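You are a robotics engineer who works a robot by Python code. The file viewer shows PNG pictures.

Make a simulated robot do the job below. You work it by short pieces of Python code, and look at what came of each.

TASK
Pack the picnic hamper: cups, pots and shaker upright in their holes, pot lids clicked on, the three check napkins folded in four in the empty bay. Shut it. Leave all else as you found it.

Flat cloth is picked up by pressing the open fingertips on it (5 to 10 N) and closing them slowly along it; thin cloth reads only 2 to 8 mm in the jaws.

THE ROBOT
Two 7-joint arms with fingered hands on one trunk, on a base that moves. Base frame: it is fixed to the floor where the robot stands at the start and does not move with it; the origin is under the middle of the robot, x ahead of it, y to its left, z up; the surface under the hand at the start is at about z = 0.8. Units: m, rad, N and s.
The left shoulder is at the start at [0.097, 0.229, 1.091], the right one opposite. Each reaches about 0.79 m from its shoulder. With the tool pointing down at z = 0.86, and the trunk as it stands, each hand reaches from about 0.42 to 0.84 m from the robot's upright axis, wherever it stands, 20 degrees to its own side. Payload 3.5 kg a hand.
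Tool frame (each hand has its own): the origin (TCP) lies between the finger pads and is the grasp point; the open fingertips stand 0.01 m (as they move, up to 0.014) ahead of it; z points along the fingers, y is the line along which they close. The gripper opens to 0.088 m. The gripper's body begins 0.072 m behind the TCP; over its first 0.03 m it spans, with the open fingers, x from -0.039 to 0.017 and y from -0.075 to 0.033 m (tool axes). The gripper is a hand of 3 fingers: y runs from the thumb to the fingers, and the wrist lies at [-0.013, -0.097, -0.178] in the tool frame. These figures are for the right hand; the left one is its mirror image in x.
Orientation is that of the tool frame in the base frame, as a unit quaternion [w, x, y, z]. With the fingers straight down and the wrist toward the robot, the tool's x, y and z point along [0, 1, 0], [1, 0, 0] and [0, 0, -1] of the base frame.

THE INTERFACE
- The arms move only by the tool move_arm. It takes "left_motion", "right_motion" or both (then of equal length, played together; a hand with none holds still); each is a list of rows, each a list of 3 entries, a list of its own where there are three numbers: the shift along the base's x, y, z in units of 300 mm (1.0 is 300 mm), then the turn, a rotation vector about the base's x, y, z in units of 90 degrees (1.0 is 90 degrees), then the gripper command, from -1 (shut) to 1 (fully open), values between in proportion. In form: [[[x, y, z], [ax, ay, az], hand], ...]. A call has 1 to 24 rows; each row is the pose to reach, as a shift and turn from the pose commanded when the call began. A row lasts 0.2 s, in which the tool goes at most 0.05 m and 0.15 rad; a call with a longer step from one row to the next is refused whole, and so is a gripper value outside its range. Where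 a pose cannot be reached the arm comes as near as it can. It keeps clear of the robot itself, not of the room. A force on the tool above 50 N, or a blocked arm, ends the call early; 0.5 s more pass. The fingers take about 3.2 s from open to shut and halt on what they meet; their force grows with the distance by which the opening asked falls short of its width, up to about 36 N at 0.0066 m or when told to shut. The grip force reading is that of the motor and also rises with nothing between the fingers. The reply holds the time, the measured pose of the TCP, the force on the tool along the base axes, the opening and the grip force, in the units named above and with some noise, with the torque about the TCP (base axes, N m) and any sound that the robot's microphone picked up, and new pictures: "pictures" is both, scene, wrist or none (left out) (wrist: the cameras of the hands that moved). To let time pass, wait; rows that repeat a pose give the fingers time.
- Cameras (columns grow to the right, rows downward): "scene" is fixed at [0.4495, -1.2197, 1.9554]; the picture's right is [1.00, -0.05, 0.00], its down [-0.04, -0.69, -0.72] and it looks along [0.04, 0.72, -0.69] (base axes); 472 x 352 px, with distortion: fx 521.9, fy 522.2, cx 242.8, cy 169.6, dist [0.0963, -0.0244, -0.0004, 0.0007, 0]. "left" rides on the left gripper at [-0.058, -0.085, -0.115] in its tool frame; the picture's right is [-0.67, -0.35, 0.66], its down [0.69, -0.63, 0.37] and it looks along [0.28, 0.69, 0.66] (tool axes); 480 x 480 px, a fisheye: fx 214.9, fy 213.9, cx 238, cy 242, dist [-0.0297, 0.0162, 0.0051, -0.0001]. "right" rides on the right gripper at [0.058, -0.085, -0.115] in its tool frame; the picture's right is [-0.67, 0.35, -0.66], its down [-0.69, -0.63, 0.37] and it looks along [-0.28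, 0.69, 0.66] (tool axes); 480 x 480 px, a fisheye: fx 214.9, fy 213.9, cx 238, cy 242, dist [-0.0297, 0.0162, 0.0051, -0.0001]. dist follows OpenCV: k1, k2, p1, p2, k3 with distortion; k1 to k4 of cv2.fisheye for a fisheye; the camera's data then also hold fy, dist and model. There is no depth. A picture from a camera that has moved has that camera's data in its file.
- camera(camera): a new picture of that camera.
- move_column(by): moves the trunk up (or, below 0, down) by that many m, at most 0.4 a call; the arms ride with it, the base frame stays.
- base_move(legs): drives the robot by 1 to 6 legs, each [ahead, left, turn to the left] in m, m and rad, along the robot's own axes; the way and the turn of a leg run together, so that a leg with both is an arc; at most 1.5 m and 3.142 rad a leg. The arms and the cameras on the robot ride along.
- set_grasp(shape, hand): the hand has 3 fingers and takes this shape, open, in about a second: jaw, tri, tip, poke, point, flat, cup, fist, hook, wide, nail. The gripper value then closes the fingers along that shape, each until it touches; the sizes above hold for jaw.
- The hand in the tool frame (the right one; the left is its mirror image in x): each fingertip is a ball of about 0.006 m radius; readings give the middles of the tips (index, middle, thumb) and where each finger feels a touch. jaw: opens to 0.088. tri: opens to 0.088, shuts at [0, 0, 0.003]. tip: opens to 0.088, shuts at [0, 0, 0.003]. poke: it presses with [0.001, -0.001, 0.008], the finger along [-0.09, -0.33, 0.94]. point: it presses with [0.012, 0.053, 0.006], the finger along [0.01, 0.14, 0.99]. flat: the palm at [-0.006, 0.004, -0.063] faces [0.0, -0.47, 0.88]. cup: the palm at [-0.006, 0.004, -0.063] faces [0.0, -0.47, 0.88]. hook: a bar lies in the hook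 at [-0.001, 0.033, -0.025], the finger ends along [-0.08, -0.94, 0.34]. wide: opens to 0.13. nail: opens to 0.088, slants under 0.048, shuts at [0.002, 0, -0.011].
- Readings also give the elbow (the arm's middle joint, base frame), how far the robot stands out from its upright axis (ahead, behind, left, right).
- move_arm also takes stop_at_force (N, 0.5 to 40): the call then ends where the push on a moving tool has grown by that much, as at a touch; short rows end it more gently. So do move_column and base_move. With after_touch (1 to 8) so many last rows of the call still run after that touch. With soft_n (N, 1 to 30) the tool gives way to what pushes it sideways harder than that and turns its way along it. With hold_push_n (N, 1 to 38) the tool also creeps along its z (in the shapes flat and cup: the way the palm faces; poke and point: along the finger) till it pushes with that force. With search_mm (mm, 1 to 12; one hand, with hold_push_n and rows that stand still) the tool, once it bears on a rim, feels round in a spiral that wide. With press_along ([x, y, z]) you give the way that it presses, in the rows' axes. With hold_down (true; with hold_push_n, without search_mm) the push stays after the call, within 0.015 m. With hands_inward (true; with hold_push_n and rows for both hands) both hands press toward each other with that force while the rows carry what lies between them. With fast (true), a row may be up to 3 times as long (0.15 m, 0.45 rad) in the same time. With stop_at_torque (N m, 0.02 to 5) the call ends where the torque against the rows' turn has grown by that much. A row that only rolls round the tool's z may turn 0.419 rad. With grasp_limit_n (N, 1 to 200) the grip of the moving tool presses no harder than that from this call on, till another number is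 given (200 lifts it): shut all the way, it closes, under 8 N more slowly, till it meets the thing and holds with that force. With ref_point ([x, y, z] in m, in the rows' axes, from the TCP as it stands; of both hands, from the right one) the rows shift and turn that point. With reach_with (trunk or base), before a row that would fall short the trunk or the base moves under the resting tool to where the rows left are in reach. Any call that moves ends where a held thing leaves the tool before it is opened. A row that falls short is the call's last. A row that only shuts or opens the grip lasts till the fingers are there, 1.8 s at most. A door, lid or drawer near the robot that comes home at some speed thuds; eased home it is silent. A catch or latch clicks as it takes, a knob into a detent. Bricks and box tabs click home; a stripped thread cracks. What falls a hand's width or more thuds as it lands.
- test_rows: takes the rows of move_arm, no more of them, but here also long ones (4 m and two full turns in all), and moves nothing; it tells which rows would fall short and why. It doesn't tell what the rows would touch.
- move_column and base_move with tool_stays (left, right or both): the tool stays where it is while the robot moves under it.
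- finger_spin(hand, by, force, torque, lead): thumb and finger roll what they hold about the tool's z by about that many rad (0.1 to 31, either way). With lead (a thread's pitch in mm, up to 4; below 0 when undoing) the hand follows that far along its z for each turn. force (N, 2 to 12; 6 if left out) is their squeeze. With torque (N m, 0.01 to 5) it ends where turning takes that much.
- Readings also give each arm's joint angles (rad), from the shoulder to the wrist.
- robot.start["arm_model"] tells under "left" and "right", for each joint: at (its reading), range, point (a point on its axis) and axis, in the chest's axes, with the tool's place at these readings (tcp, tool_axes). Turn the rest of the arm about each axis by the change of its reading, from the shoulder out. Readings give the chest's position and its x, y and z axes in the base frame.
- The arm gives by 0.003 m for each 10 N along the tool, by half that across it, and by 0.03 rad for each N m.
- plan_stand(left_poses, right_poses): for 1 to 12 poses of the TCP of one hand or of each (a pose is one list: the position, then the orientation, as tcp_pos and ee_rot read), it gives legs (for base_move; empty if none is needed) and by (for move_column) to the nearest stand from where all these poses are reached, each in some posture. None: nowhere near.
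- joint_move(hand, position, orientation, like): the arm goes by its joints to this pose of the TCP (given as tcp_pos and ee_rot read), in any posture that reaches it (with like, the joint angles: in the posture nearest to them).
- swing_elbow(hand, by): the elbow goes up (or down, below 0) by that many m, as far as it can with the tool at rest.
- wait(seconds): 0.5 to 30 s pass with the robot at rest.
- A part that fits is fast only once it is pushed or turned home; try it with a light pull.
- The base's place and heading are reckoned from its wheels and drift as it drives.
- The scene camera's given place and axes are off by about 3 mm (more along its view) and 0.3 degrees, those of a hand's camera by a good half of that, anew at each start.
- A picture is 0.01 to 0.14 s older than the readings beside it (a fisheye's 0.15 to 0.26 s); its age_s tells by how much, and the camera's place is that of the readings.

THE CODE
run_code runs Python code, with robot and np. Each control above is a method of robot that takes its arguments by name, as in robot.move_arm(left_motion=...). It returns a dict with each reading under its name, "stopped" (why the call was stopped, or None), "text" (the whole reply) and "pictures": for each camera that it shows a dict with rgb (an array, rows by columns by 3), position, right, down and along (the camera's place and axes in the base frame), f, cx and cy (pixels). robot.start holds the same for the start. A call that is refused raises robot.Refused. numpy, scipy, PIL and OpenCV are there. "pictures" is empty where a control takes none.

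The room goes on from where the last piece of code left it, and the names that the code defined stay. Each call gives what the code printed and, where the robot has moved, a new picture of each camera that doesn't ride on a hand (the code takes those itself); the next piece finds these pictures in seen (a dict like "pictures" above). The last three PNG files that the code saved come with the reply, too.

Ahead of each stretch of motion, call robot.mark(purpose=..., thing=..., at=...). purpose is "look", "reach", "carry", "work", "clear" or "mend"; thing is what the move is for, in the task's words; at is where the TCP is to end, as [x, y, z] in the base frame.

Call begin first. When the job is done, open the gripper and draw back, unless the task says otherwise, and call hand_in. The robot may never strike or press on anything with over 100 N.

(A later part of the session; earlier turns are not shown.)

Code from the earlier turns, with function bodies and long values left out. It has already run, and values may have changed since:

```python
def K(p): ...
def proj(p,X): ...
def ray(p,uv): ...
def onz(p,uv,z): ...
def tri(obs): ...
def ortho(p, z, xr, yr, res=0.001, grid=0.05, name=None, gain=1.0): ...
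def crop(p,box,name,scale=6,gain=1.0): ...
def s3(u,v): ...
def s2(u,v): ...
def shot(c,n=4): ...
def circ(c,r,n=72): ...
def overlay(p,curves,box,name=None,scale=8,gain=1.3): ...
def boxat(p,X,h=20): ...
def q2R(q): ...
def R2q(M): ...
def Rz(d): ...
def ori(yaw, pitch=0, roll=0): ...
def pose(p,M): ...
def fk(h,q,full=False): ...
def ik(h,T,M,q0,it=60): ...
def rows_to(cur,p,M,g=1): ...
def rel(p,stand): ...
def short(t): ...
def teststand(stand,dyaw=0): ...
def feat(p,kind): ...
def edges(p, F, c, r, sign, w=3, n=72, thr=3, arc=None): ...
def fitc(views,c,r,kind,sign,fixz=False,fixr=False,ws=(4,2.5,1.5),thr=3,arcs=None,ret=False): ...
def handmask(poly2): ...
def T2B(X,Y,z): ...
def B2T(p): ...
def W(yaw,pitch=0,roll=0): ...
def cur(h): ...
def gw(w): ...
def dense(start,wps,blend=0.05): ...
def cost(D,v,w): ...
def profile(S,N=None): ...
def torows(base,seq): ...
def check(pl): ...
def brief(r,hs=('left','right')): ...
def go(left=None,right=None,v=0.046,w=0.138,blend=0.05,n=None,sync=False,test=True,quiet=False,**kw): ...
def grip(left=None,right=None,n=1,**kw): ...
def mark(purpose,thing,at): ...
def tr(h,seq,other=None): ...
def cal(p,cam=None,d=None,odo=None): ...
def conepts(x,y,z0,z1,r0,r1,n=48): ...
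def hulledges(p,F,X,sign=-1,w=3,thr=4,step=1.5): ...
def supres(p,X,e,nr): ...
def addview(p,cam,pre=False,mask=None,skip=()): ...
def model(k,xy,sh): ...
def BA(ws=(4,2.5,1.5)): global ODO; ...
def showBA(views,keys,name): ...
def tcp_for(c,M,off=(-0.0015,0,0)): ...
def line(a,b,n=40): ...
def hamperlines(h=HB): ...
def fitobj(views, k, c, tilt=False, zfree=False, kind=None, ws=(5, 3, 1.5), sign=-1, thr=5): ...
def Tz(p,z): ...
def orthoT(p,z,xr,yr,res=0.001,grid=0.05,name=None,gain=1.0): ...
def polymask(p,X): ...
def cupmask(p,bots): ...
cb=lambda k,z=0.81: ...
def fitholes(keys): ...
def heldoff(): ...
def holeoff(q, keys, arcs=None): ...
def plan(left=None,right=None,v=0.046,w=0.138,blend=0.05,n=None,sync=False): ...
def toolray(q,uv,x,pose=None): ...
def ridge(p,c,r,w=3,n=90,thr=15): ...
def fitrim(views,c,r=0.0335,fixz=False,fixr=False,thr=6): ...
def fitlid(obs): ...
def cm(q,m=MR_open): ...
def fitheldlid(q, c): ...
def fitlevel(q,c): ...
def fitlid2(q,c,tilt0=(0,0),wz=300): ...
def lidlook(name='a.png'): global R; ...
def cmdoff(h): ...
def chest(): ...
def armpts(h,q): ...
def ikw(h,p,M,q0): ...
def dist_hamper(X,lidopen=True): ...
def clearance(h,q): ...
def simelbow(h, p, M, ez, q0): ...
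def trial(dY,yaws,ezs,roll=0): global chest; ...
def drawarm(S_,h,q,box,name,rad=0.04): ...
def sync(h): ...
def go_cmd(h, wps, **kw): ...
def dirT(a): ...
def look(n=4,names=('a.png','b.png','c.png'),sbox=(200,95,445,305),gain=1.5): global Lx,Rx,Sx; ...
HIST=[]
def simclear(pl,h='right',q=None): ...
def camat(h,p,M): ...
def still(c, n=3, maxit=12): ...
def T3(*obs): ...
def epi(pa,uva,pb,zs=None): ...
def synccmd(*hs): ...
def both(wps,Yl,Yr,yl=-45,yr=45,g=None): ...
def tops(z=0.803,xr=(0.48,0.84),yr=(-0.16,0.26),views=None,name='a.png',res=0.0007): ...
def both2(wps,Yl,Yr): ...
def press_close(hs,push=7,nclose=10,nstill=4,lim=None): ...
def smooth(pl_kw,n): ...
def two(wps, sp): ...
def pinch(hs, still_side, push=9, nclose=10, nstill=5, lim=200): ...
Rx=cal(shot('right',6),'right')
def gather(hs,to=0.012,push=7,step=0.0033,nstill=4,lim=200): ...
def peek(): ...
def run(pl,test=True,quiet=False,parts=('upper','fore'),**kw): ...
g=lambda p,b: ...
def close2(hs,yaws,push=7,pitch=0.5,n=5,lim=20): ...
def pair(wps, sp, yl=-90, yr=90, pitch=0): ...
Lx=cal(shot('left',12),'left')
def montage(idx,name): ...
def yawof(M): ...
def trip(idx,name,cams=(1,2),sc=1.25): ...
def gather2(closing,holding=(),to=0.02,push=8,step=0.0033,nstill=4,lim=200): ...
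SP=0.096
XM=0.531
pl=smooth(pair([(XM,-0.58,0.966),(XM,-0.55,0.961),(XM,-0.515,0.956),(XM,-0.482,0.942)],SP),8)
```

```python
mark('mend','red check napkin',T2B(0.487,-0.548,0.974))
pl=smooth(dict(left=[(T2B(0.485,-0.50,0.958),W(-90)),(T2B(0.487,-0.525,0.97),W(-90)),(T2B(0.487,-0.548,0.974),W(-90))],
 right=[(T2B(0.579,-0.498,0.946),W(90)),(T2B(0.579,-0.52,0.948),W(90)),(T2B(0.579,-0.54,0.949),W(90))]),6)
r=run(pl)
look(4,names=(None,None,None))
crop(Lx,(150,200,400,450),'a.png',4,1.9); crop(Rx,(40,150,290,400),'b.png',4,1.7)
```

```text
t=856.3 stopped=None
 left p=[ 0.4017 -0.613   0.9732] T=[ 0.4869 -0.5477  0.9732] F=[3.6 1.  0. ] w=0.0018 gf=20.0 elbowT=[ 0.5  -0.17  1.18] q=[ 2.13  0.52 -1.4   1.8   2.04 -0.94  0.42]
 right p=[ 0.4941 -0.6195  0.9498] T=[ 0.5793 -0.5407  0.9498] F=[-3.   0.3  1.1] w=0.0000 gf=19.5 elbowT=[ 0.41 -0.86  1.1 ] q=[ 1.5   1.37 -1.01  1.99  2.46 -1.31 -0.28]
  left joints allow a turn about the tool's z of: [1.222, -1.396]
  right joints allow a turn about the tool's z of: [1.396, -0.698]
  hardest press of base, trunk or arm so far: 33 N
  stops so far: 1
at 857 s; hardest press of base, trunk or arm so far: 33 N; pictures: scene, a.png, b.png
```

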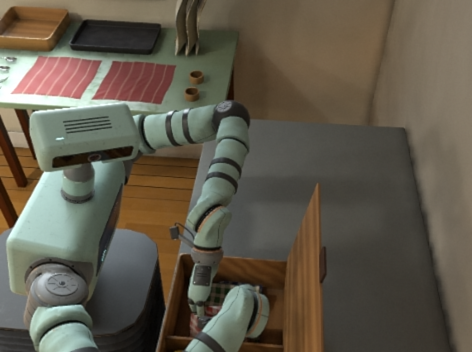

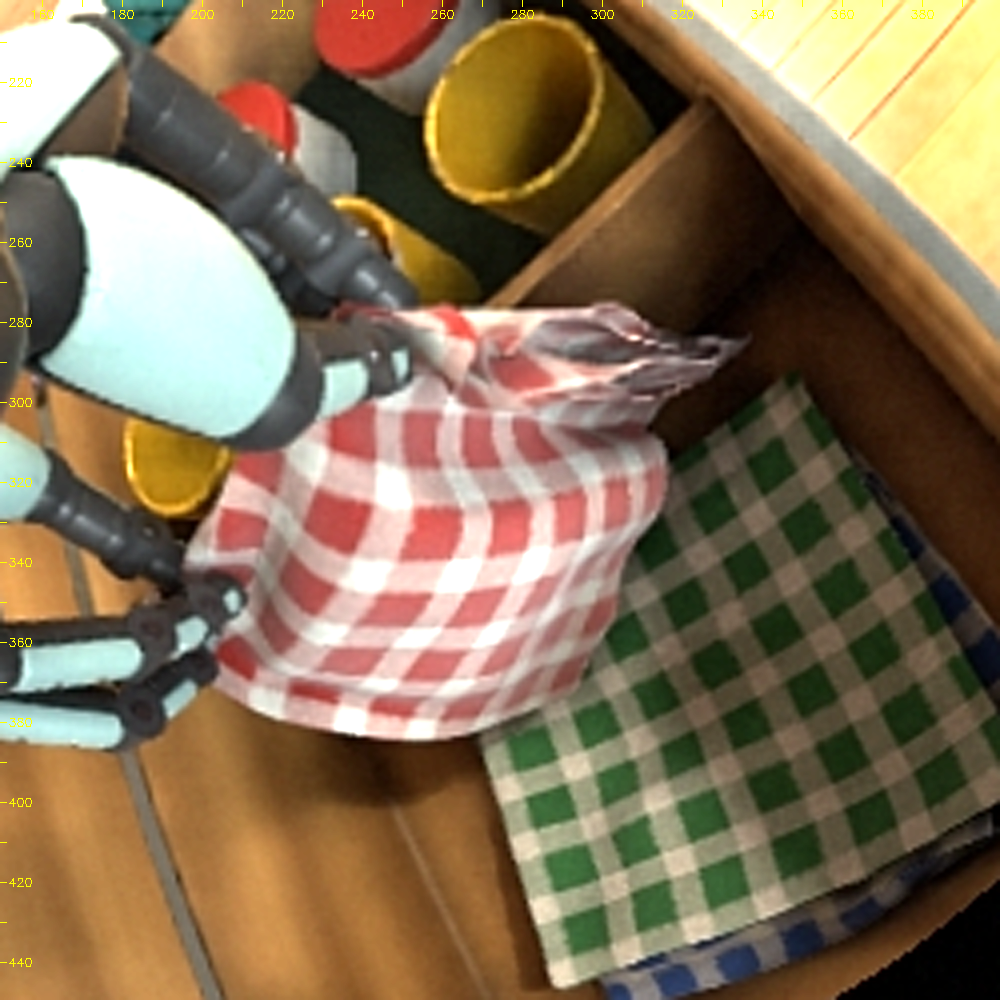

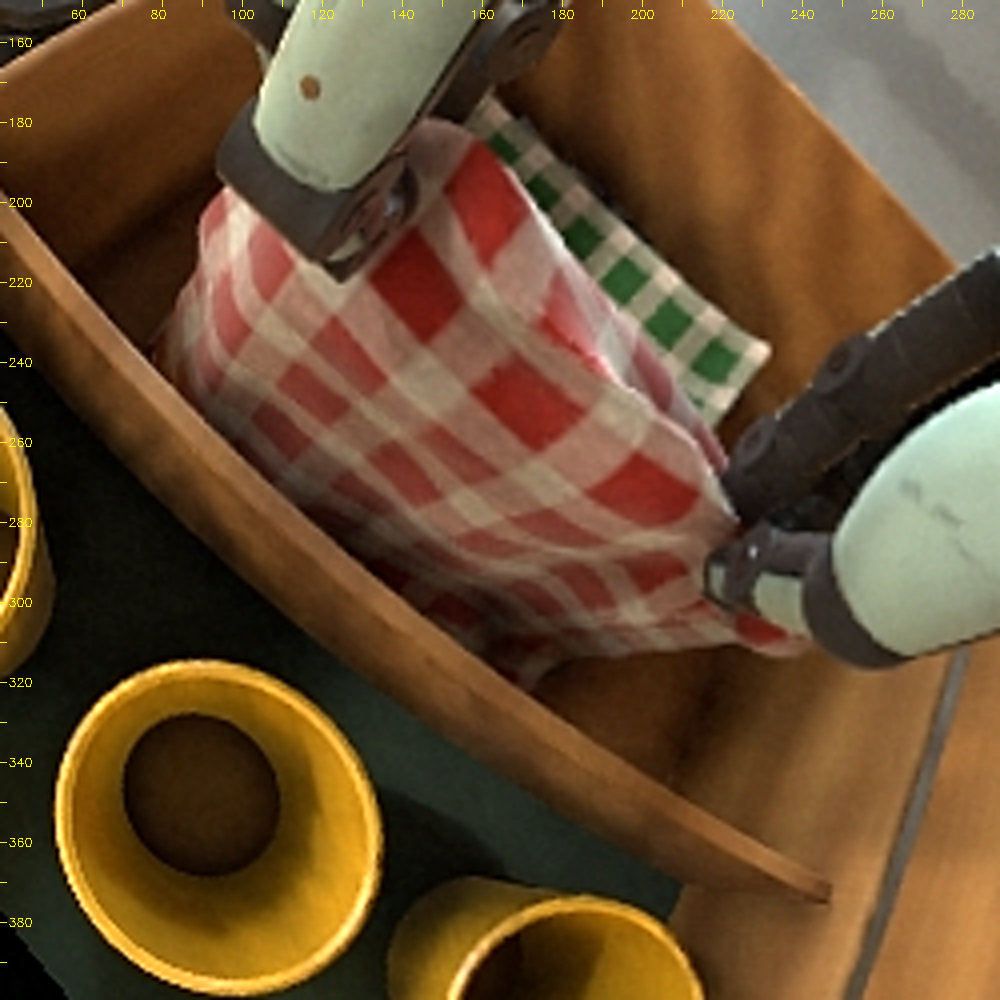

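```python
print([B2T(onz(Lx,(336,284),z)).round(3) for z in (0.82,0.83)])
mark('carry','red check napkin',T2B(0.484,-0.478,0.932))
pl=smooth(dict(left=[(T2B(0.486,-0.545,0.955),W(-90)),(T2B(0.484,-0.53,0.944),W(-90)),(T2B(0.484,-0.505,0.94),W(-90)),(T2B(0.484,-0.478,0.931),W(-90))],
 right=[(T2B(0.579,-0.539,0.948),W(90)),(T2B(0.579,-0.528,0.946),W(90)),(T2B(0.579,-0.505,0.943),W(90)),(T2B(0.579,-0.478,0.935),W(90))]),7)
r=run(pl)
look(4,names=(None,None,None))
crop(Lx,(150,200,400,450),'a.png',4,1.9); crop(Rx,(30,150,280,400),'b.png',4,1.7);crop(Lx,(255,235,345,325),'c.png',10,2.6)
```

```text
[array([ 0.45 , -0.558,  0.82 ]), array([ 0.449, -0.555,  0.83 ])]
t=858.8 stopped=None
 left p=[ 0.4085 -0.5437  0.9319] T=[ 0.4835 -0.4782  0.9319] F=[2.1 0.  1. ] w=0.0018 gf=19.6 elbowT=[ 0.5  -0.1   1.17] q=[ 2.05  0.72 -1.47  2.05  1.88 -0.83  0.44]
 right p=[ 0.5028 -0.5575  0.9344] T=[ 0.5788 -0.4781  0.9344] F=[-3.4 -0.8 -0.5] w=0.0000 gf=19.6 elbowT=[ 0.45 -0.83  1.1 ] q=[ 1.58  1.21 -1.1   2.    2.3  -1.22 -0.14]
  left joints allow a turn about the tool's z of: [1.396, -1.92]
  right joints allow a turn about the tool's z of: [1.396, -0.873]
  hardest press of base, trunk or arm so far: 33 N
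  stops so far: 1
at 859 s; hardest press of base, trunk or arm so far: 33 N; pictures: scene, a.png, b.png, c.png
```

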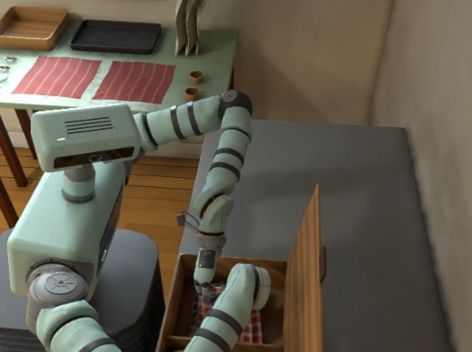

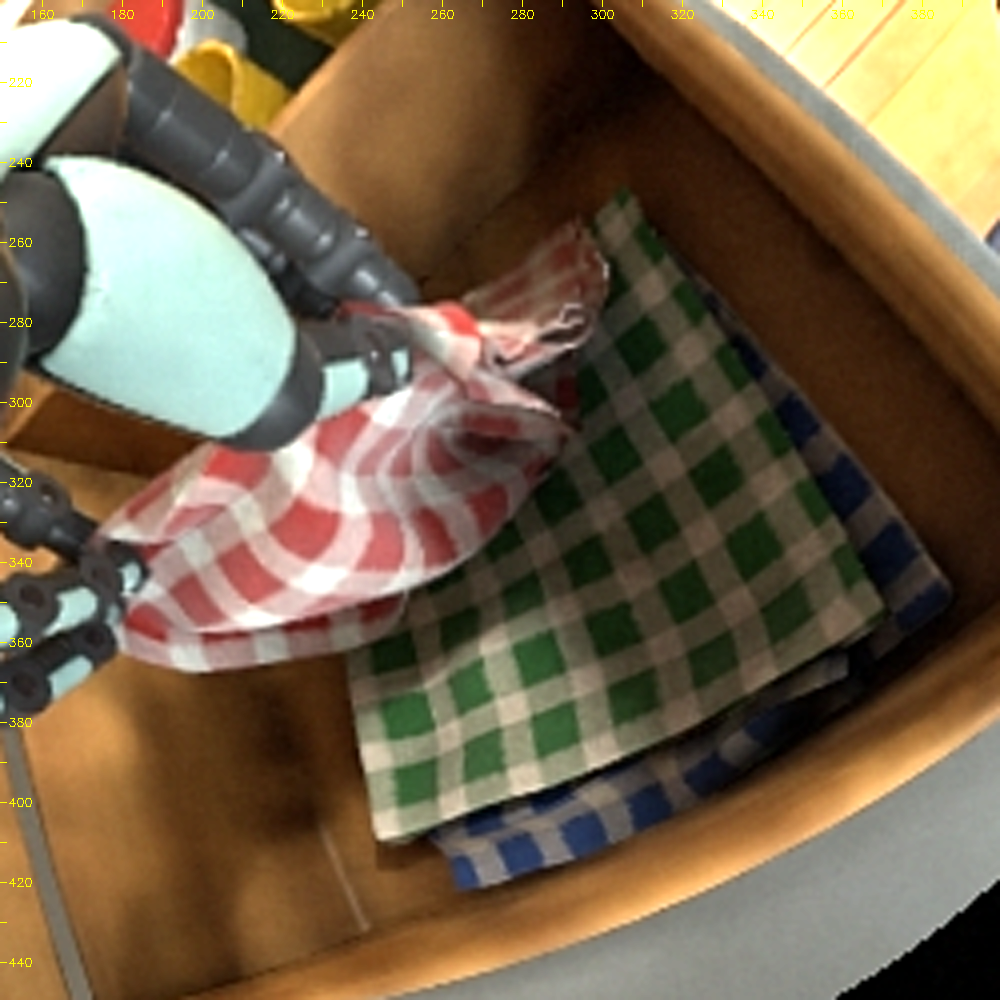

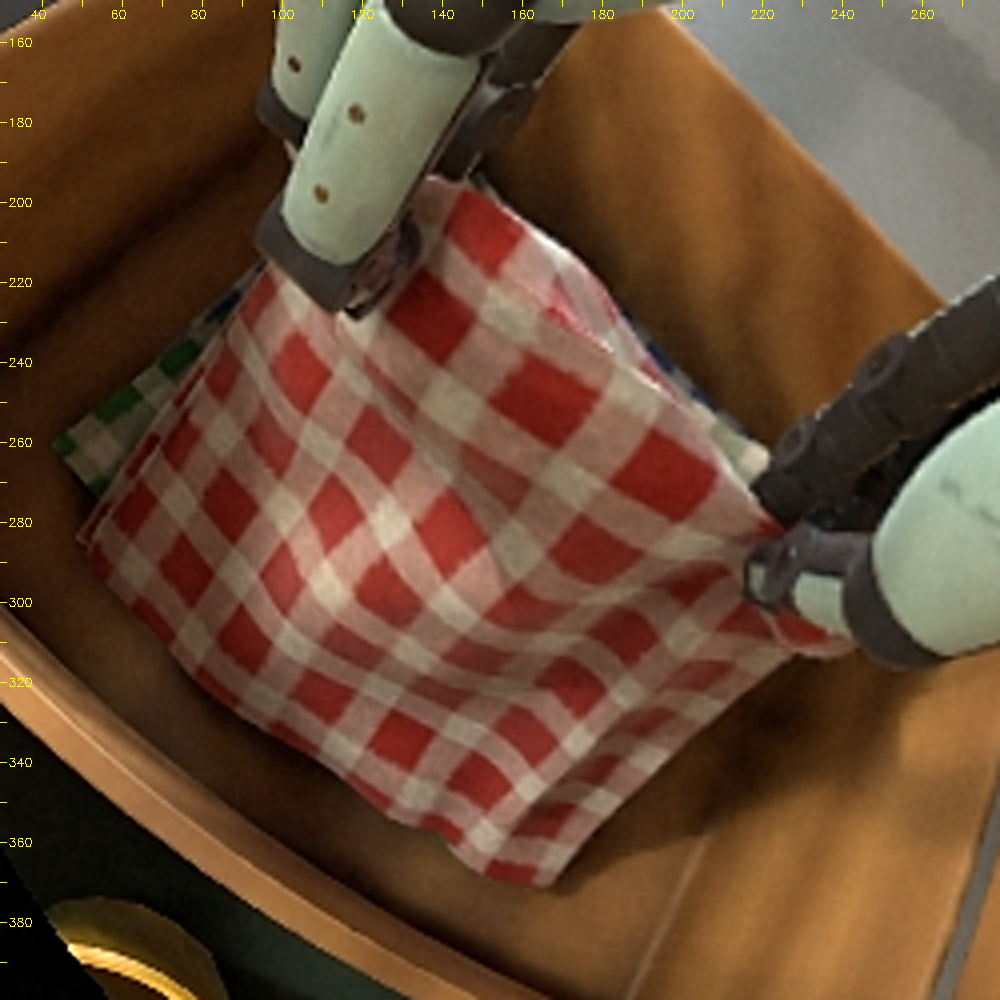

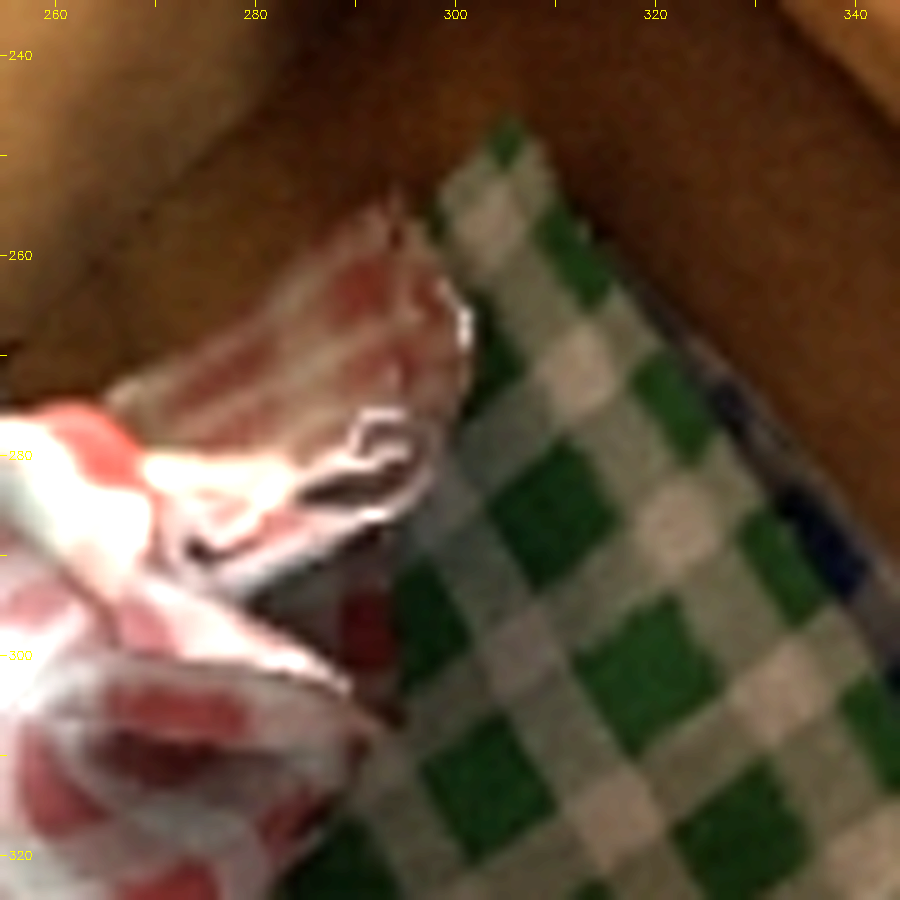

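```python
print([B2T(onz(Lx,uv,0.822)).round(3) for uv in [(293,254),(293,290),(294,307),(250,352)]])
mark('carry','red check napkin',T2B(0.484,-0.433,0.884))
pl=smooth(pair([(XM,-0.453,0.909),(XM,-0.433,0.884)],0.095),4)
r=run(pl,parts=('upper',))
look(4,names=(None,None,None))
crop(Lx,(150,180,420,450),'a.png',4,1.9); crop(Rx,(10,150,280,420),'b.png',4,1.7)
```

```text
[array([ 0.462, -0.541,  0.822]), array([ 0.488, -0.503,  0.822]), array([ 0.498, -0.485,  0.822]), array([ 0.579, -0.47 ,  0.822])]
t=860.1 stopped=None
 left p=[ 0.4149 -0.4993  0.884 ] T=[ 0.4834 -0.4333  0.884 ] F=[ 3.1 -1.6  1.6] w=0.0018 gf=20.3 elbowT=[ 0.5  -0.06  1.14] q=[ 1.91  0.83 -1.53  2.17  1.72 -0.78  0.41]
 right p=[ 0.5091 -0.5124  0.884 ] T=[ 0.5785 -0.4325  0.884 ] F=[-0.9 -0.1  0.1] w=0.0000 gf=20.4 elbowT=[ 0.48 -0.79  1.07] q=[ 1.54  1.04 -1.17  1.97  2.09 -1.13 -0.07]
  left joints allow a turn about the tool's z of: [1.396, -2.094]
  right joints allow a turn about the tool's z of: [1.396, -1.222]
  hardest press of base, trunk or arm so far: 33 N
  stops so far: 1
at 860 s; hardest press of base, trunk or arm so far: 33 N; pictures: scene, a.png, b.png
```

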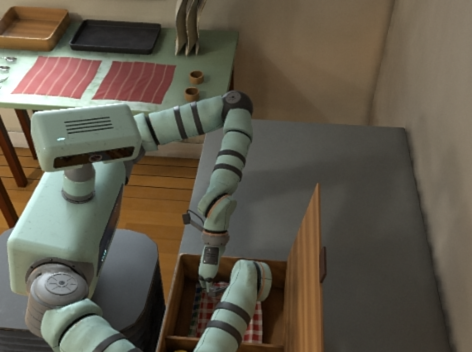

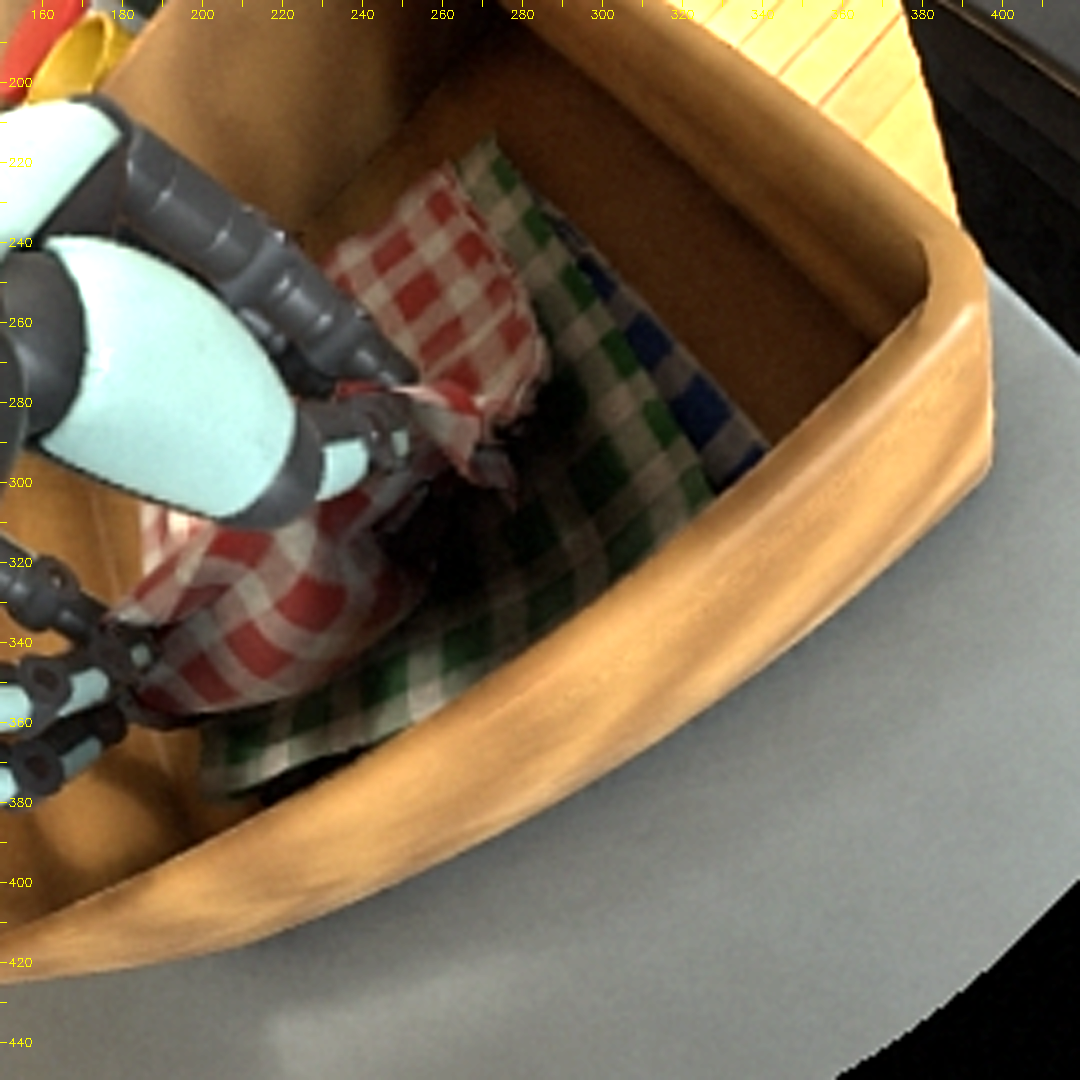

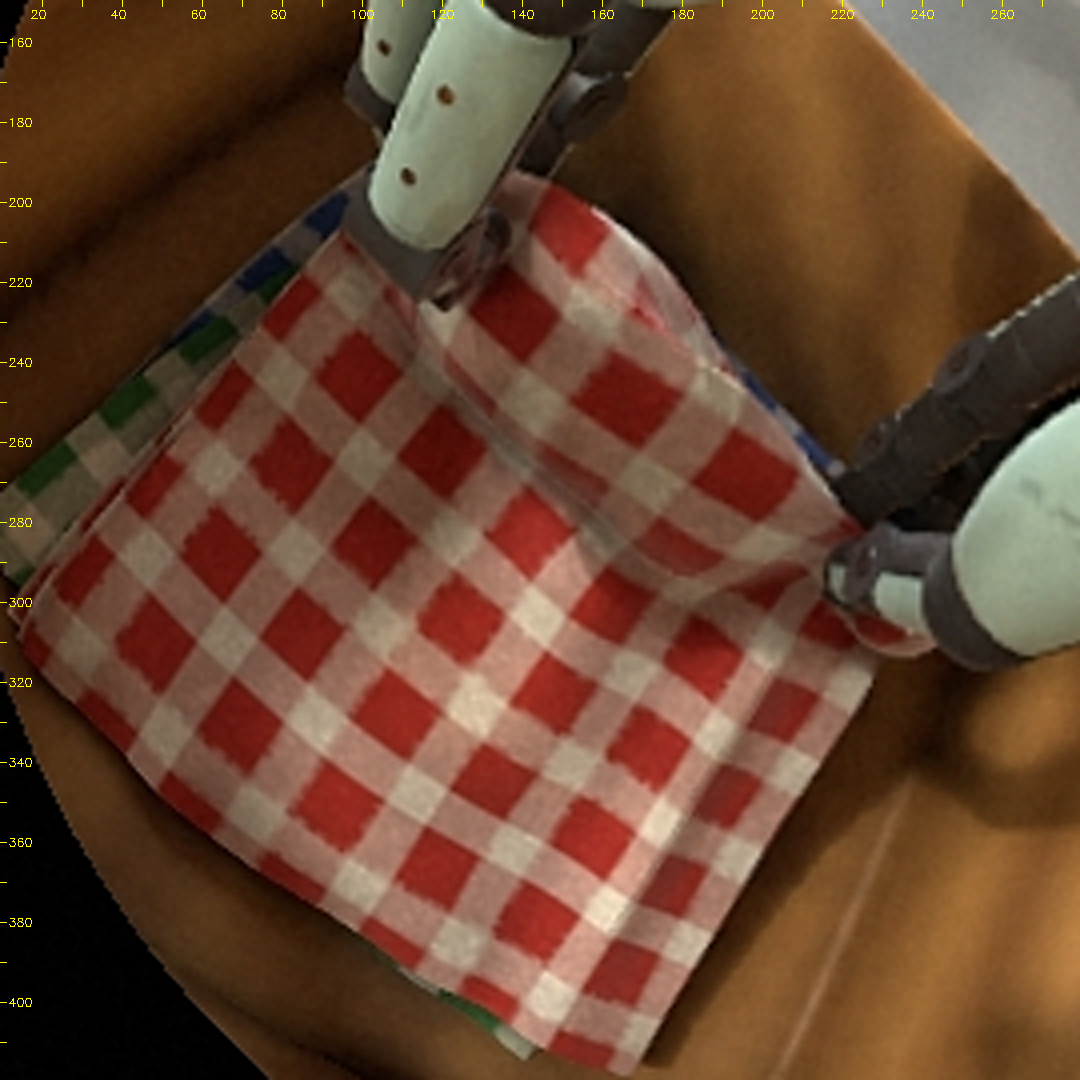

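```python
mark('clear','red check napkin',T2B(0.484,-0.44,0.965))
Y0=-0.433
gs=[gw(0.012),gw(0.022),gw(0.022),gw(0.022),gw(0.022),gw(0.022)]
zs=[0.884,0.884,0.89,0.91,0.94,0.965]; ys=[Y0,Y0,Y0,Y0,Y0-0.003,Y0-0.007]
pl=dict(left=[(T2B(XM-0.0475,y,z),W(-90),g) for y,z,g in zip(ys,zs,gs)],right=[(T2B(XM+0.0475,y,z),W(90),g) for y,z,g in zip(ys,zs,gs)])
r=run(pl,parts=('upper',),grasp_limit_n=200)
look(4,names=(None,None,None))
crop(Lx,(150,200,400,450),'a.png',4,1.9); crop(Rx,(30,150,280,400),'b.png',4,1.7)
tops(0.835,(0.38,0.68),(-0.62,-0.32),name='c.png',res=0.0004)
```

```text
t=862.2 stopped=None
 left p=[ 0.4144 -0.5055  0.9648] T=[ 0.4838 -0.4395  0.9648] F=[1.1 0.7 0.3] w=0.0220 gf=0.0 elbowT=[ 0.49 -0.06  1.18] q=[ 2.06  0.87 -1.41  2.12  2.04 -0.9   0.35]
 right p=[ 0.5083 -0.5198  0.9648] T=[ 0.5788 -0.44    0.9648] F=[ 0.5  0.5 -0.5] w=0.0220 gf=0.1 elbowT=[ 0.47 -0.8   1.11] q=[ 1.68  1.11 -1.1   1.96  2.3  -1.26 -0.02]
  left joints allow a turn about the tool's z of: [1.222, -2.269]
  right joints allow a turn about the tool's z of: [1.396, -0.873]
  hardest press of base, trunk or arm so far: 33 N
  stops so far: 1
at 862 s; hardest press of base, trunk or arm so far: 33 N; pictures: scene, a.png, b.png, c.png
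```

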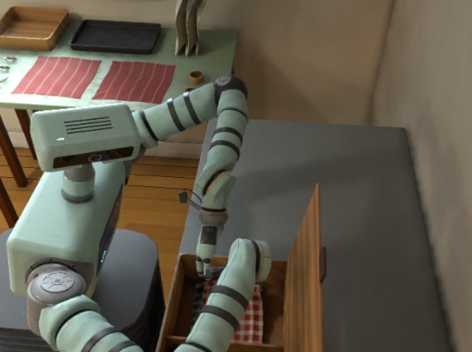

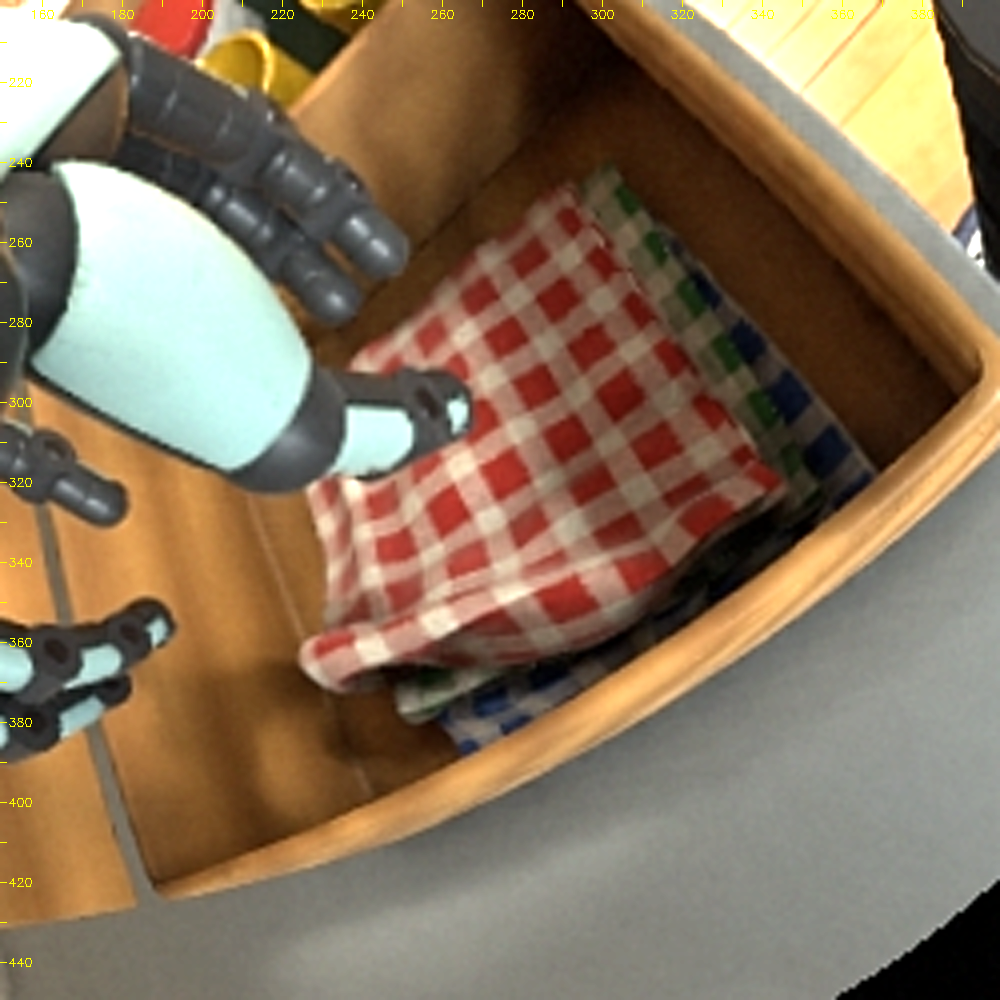

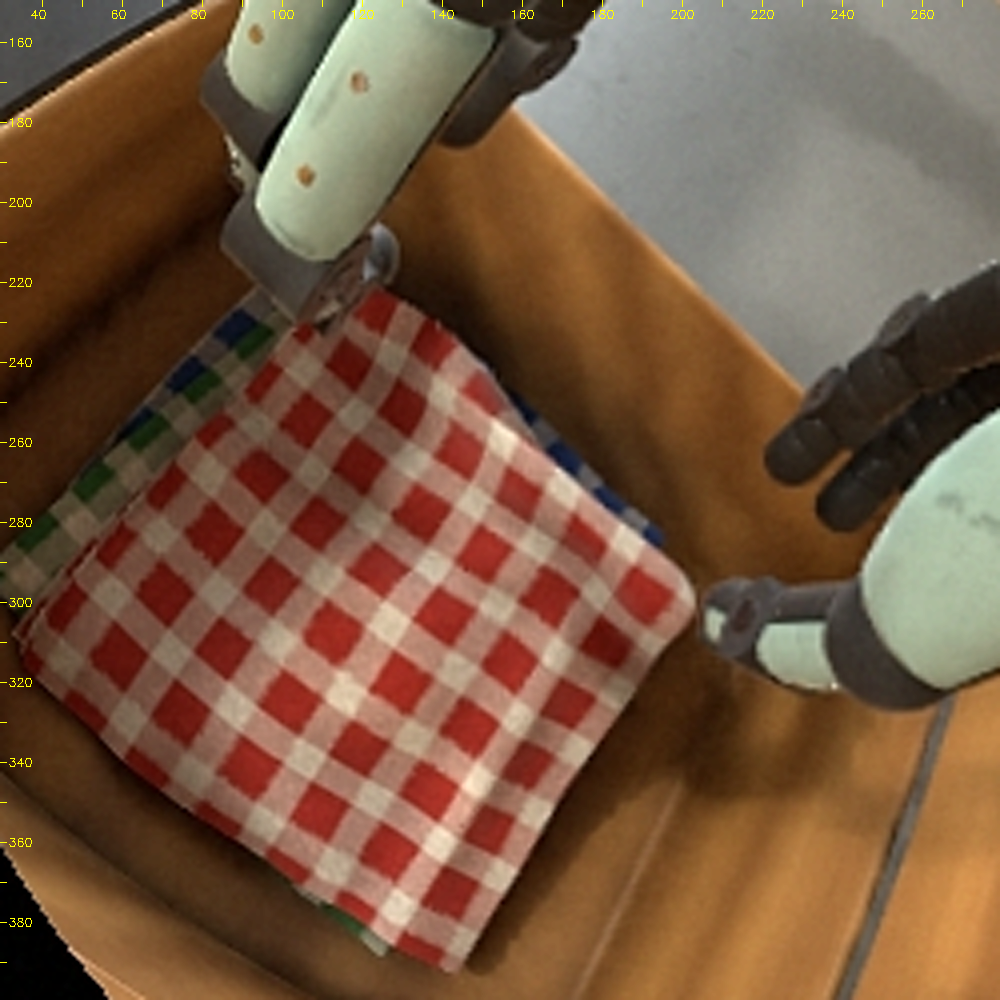

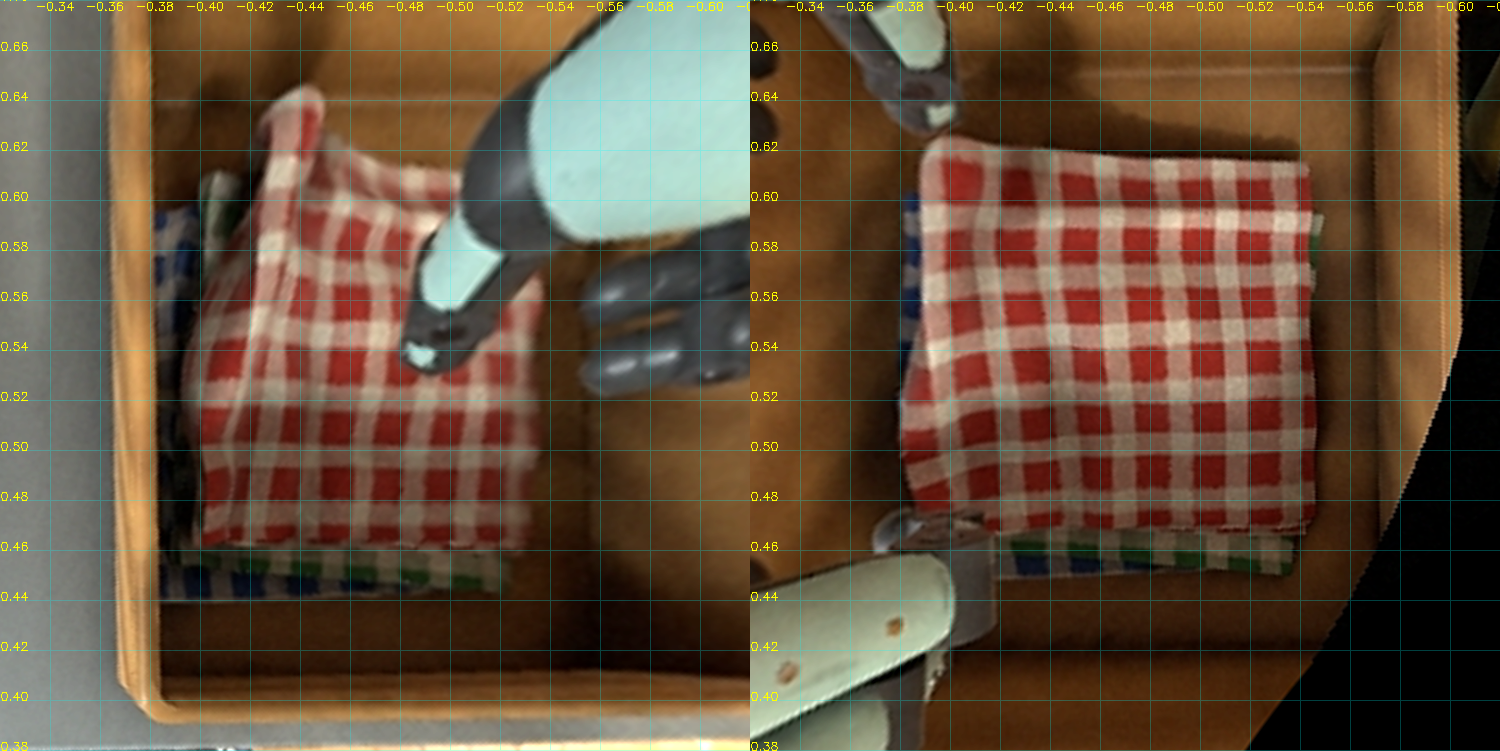

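```python
import cv2
from scipy import ndimage as ndi
def sweep(A,B,xr,yr,zs,res=0.001,win=15):
    best=None
    sc=[]
    for z in zs:
        a=np.array(orthoT(A,z,xr,yr,res,None,None,1.0)).astype(float); b=np.array(orthoT(B,z,xr,yr,res,None,None,1.0)).astype(float)
        fa=(a[...,1]+a[...,2])/(a.sum(2)+20); fb=(b[...,1]+b[...,2])/(b.sum(2)+20)
        u=lambda x: ndi.uniform_filter(x,win)
        ma,mb=u(fa),u(fb); c=(u(fa*fb)-ma*mb)/np.sqrt(np.maximum(u(fa*fa)-ma*ma,1e-6)*np.maximum(u(fb*fb)-mb*mb,1e-6))
        sc.append(c)
    return np.array(sc)
print('far crease corner',T3((Lx,(226,364)),(Rx,(202,298))))
print('near hem corner',T3((Lx,(291,245)),(Rx,(34,312))))
print('near crease corner',T3((Lx,(346,322)),(Rx,(118,219))))
```

```text
far crease corner (array([ 0.5966, -0.4232,  0.8891]), [0.0023, 0.0023])
near hem corner (array([ 0.4642, -0.5467,  0.8097]), [0.0014, 0.0014])
near crease corner (array([ 0.4652, -0.3953,  0.8392]), [0.004, 0.004])
at 862 s; hardest press of base, trunk or arm so far: 33 N; pictures: none, as the robot has not moved
```

```python
xr=(0.44,0.66); yr=(-0.57,-0.37); res=0.001
zs=np.arange(0.805,0.90,0.002)
sc=[]
for z in zs:
    a=np.array(orthoT(Lx,z,xr,yr,res,None,None,1.0)).astype(float); b=np.array(orthoT(Rx,z,xr,yr,res,None,None,1.0)).astype(float)
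    fa=(a[...,1]+a[...,2])/(a.sum(2)+20); fb=(b[...,1]+b[...,2])/(b.sum(2)+20)
    u=lambda x: ndi.uniform_filter(x,17)
    ma,mb=u(fa),u(fb); sc.append((u(fa*fb)-ma*mb)/np.sqrt(np.maximum(u(fa*fa)-ma*ma,1e-6)*np.maximum(u(fb*fb)-mb*mb,1e-6)))
sc=np.array(sc); print(sc.shape)
Z=zs[sc.argmax(0)]; C=sc.max(0)
print('      '+' '.join(f'{yr[1]-j*res:7.3f}' for j in range(20,190,15)))
for i in range(40,200,15):
    print(f'{xr[1]-i*res:5.3f} '+' '.join(f'{Z[i,j]:5.3f}{"*" if C[i,j]>0.85 else " "} ' for j in range(20,190,15)))
crop(Lx,(210,280,370,400),'a.png',8,1.9)
```

```text
(48, 221, 200)
       -0.390  -0.405  -0.420  -0.435  -0.450  -0.465  -0.480  -0.495  -0.510  -0.525  -0.540  -0.555
0.620 0.821   0.815   0.873   0.829   0.845   0.837   0.873*  0.827*  0.823   0.875   0.889   0.817  
0.605 0.859   0.821   0.895   0.819   0.881   0.883   0.893*  0.831   0.827   0.841   0.805   0.857  
0.590 0.859   0.879   0.883   0.859   0.885   0.845   0.837   0.899   0.899   0.849   0.805   0.813  
0.575 0.831   0.851   0.855   0.857   0.847   0.843   0.837*  0.857   0.873   0.877   0.805   0.821  
0.560 0.821   0.883   0.849   0.849   0.845   0.843*  0.839   0.855   0.885   0.873   0.833   0.835  
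0.545 0.873   0.885   0.849   0.895   0.839   0.841   0.829   0.805   0.805   0.825   0.823   0.841  
0.530 0.837   0.837   0.837   0.891*  0.837*  0.839*  0.861   0.879   0.829   0.827*  0.821   0.837* 
0.515 0.853   0.857   0.843   0.887*  0.831*  0.829*  0.829*  0.829*  0.827*  0.825   0.823   0.841  
0.500 0.805   0.851   0.839   0.883   0.827   0.827*  0.823   0.823   0.823*  0.821*  0.819   0.843  
0.485 0.805   0.849   0.835   0.829   0.827*  0.829*  0.825   0.823*  0.823*  0.821   0.817   0.845  
0.470 0.871   0.891   0.829   0.823   0.823   0.825   0.821   0.821   0.819   0.817   0.817   0.895
at 862 s; hardest press of base, trunk or arm so far: 33 N; pictures: a.png
```

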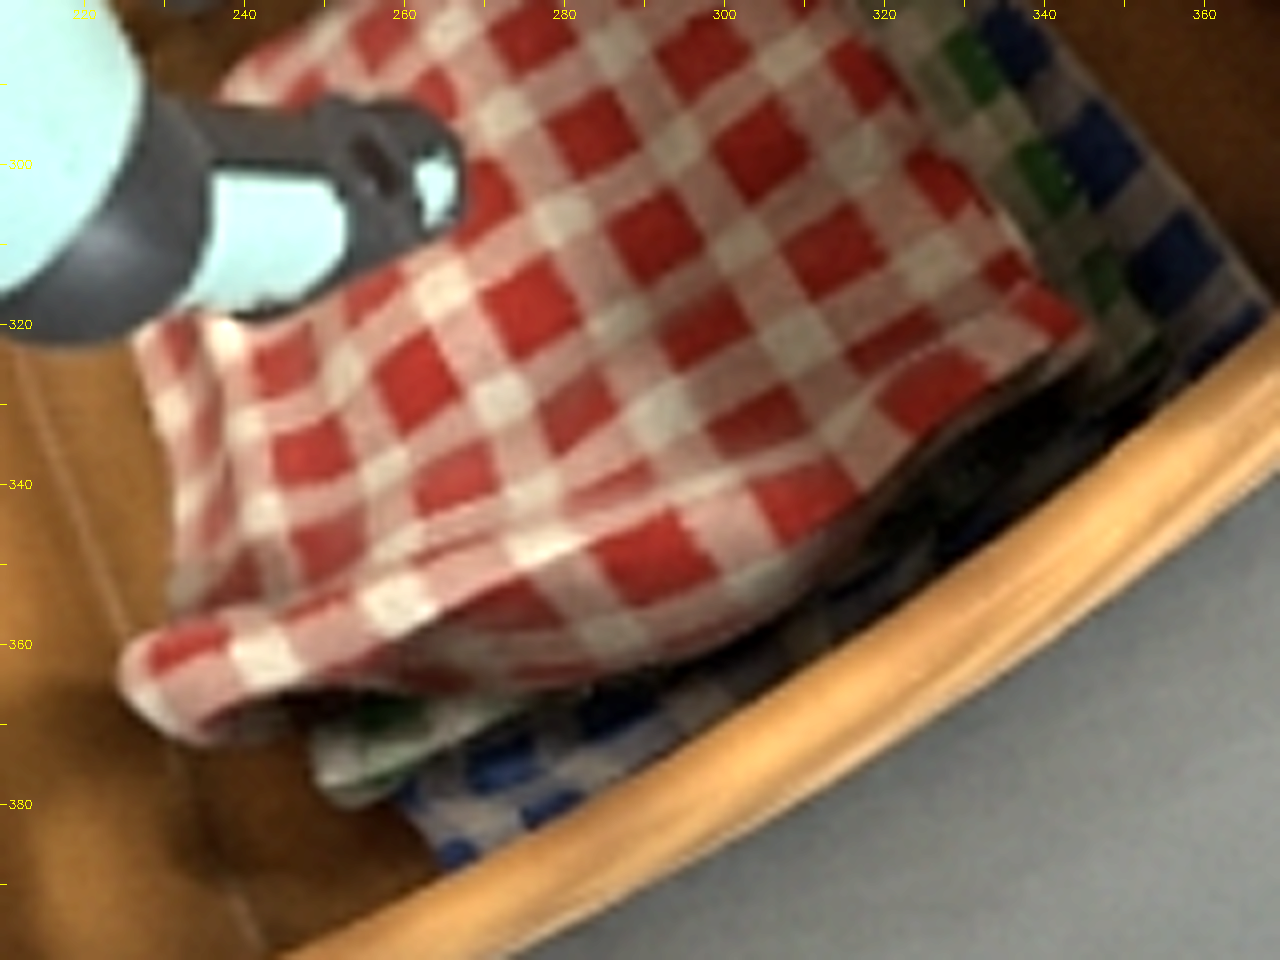

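```python
S8=cal(shot('scene',12),'scene')
crop(S8,(295,225,345,305),'a.png',14,1.6)
# find past hand pictures that see the tab best
tab=T2B(0.715,-0.58,1.195)
c=[]
for k,(S_,L_,R_,r_) in enumerate(HIST):
    for nm,p in (('L',L_),('R',R_)):
        d=tab-p['position']; dist=np.linalg.norm(d); ang=np.degrees(np.arccos(d@p['along']/dist))
        if ang<64: c.append((round(dist,2),k,nm,round(r_['time']),round(ang),B2T(p['position']).round(2),proj(p,tab)[0].round()))
c.sort(key=lambda x:x[0])
for x in c[:25]: print(x)
print(len(HIST))
```

```text
(np.float64(0.27), 78, 'R', 586, 61, array([ 0.45, -0.53,  1.16]), array([457., 305.]))
(np.float64(0.27), 79, 'R', 589, 61, array([ 0.45, -0.53,  1.16]), array([457., 303.]))
(np.float64(0.27), 80, 'R', 597, 61, array([ 0.45, -0.53,  1.16]), array([457., 303.]))
(np.float64(0.27), 81, 'R', 599, 61, array([ 0.45, -0.53,  1.16]), array([457., 304.]))
(np.float64(0.35), 25, 'R', 347, 58, array([ 0.4 , -0.44,  1.16]), array([431., 148.]))
(np.float64(0.37), 137, 'L', 848, 48, array([ 0.42, -0.35,  1.21]), array([ 65., 284.]))
(np.float64(0.38), 75, 'L', 572, 46, array([ 0.43, -0.33,  1.21]), array([ 68., 269.]))
(np.float64(0.38), 85, 'R', 610, 61, array([ 0.4 , -0.37,  1.21]), array([425., 369.]))
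(np.float64(0.38), 86, 'R', 619, 61, array([ 0.4 , -0.37,  1.21]), array([425., 369.]))
(np.float64(0.38), 101, 'L', 720, 47, array([ 0.43, -0.33,  1.21]), array([ 67., 271.]))
(np.float64(0.63), 89, 'R', 628, 62, array([0.55, 0.  , 1.01]), array([471., 252.]))
(np.float64(0.63), 108, 'L', 761, 55, array([0.57, 0.02, 1.31]), array([280.,  42.]))
(np.float64(0.63), 109, 'L', 761, 55, array([0.57, 0.02, 1.31]), array([280.,  42.]))
(np.float64(0.64), 37, 'L', 402, 61, array([0.59, 0.03, 1.03]), array([116.,  51.]))
(np.float64(0.66), 38, 'L', 404, 62, array([0.62, 0.06, 1.03]), array([126.,  40.]))
(np.float64(0.66), 39, 'L', 412, 62, array([0.62, 0.06, 1.03]), array([126.,  40.]))
(np.float64(0.67), 100, 'L', 716, 41, array([0.42, 0.02, 1.21]), array([ 99., 182.]))
(np.float64(0.73), 98, 'L', 709, 63, array([0.56, 0.08, 0.92]), array([55., 96.]))
(np.float64(0.73), 99, 'L', 712, 64, array([0.56, 0.08, 0.92]), array([53., 94.]))
(np.float64(0.74), 74, 'L', 568, 41, array([0.42, 0.09, 1.21]), array([103., 175.]))
(np.float64(0.74), 131, 'L', 828, 60, array([0.57, 0.1 , 0.96]), array([68., 99.]))
(np.float64(0.74), 136, 'L', 844, 41, array([0.42, 0.1 , 1.21]), array([103., 175.]))
(np.float64(0.75), 71, 'L', 554, 61, array([0.56, 0.1 , 0.94]), array([ 62., 101.]))
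(np.float64(0.75), 72, 'L', 561, 62, array([0.56, 0.1 , 0.92]), array([59., 97.]))
(np.float64(0.75), 73, 'L', 564, 63, array([0.56, 0.1 , 0.92]), array([55., 97.]))
144
at 862 s; hardest press of base, trunk or arm so far: 33 N; pictures: a.png
```

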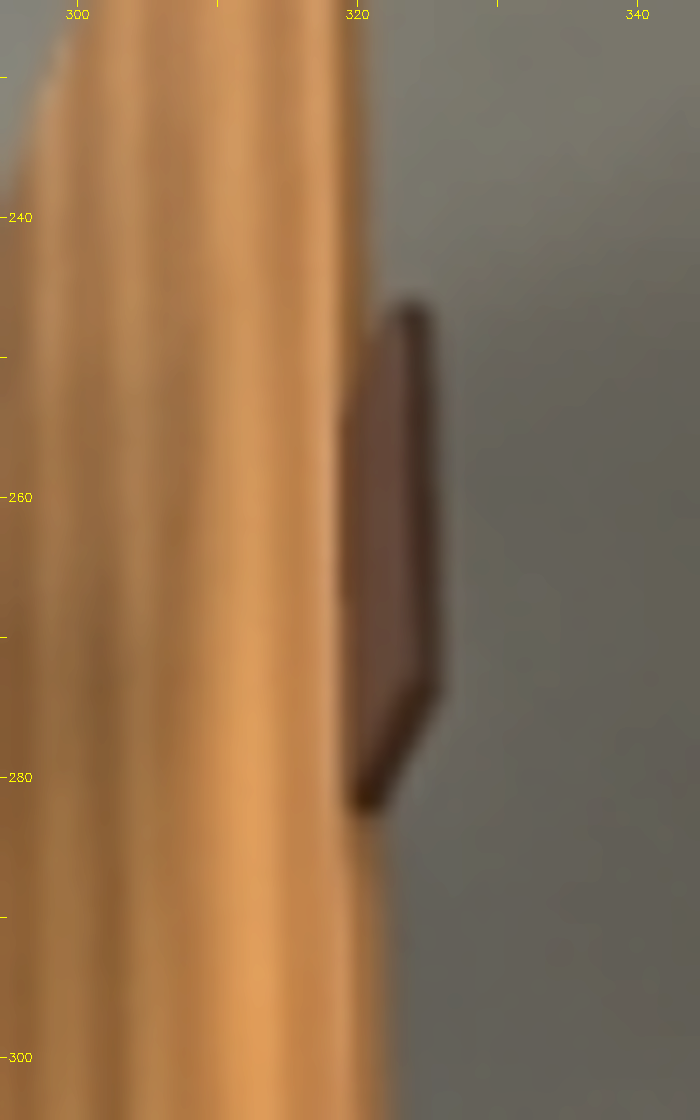

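```python
crop(HIST[78][2],(380,230,480,380),'a.png',7,1.6)
crop(HIST[25][2],(370,80,480,230),'b.png',7,1.6)
crop(HIST[85][2],(360,290,480,440),'c.png',7,1.6)
```

```text
at 862 s; hardest press of base, trunk or arm so far: 33 N; pictures: a.png, b.png, c.png
```

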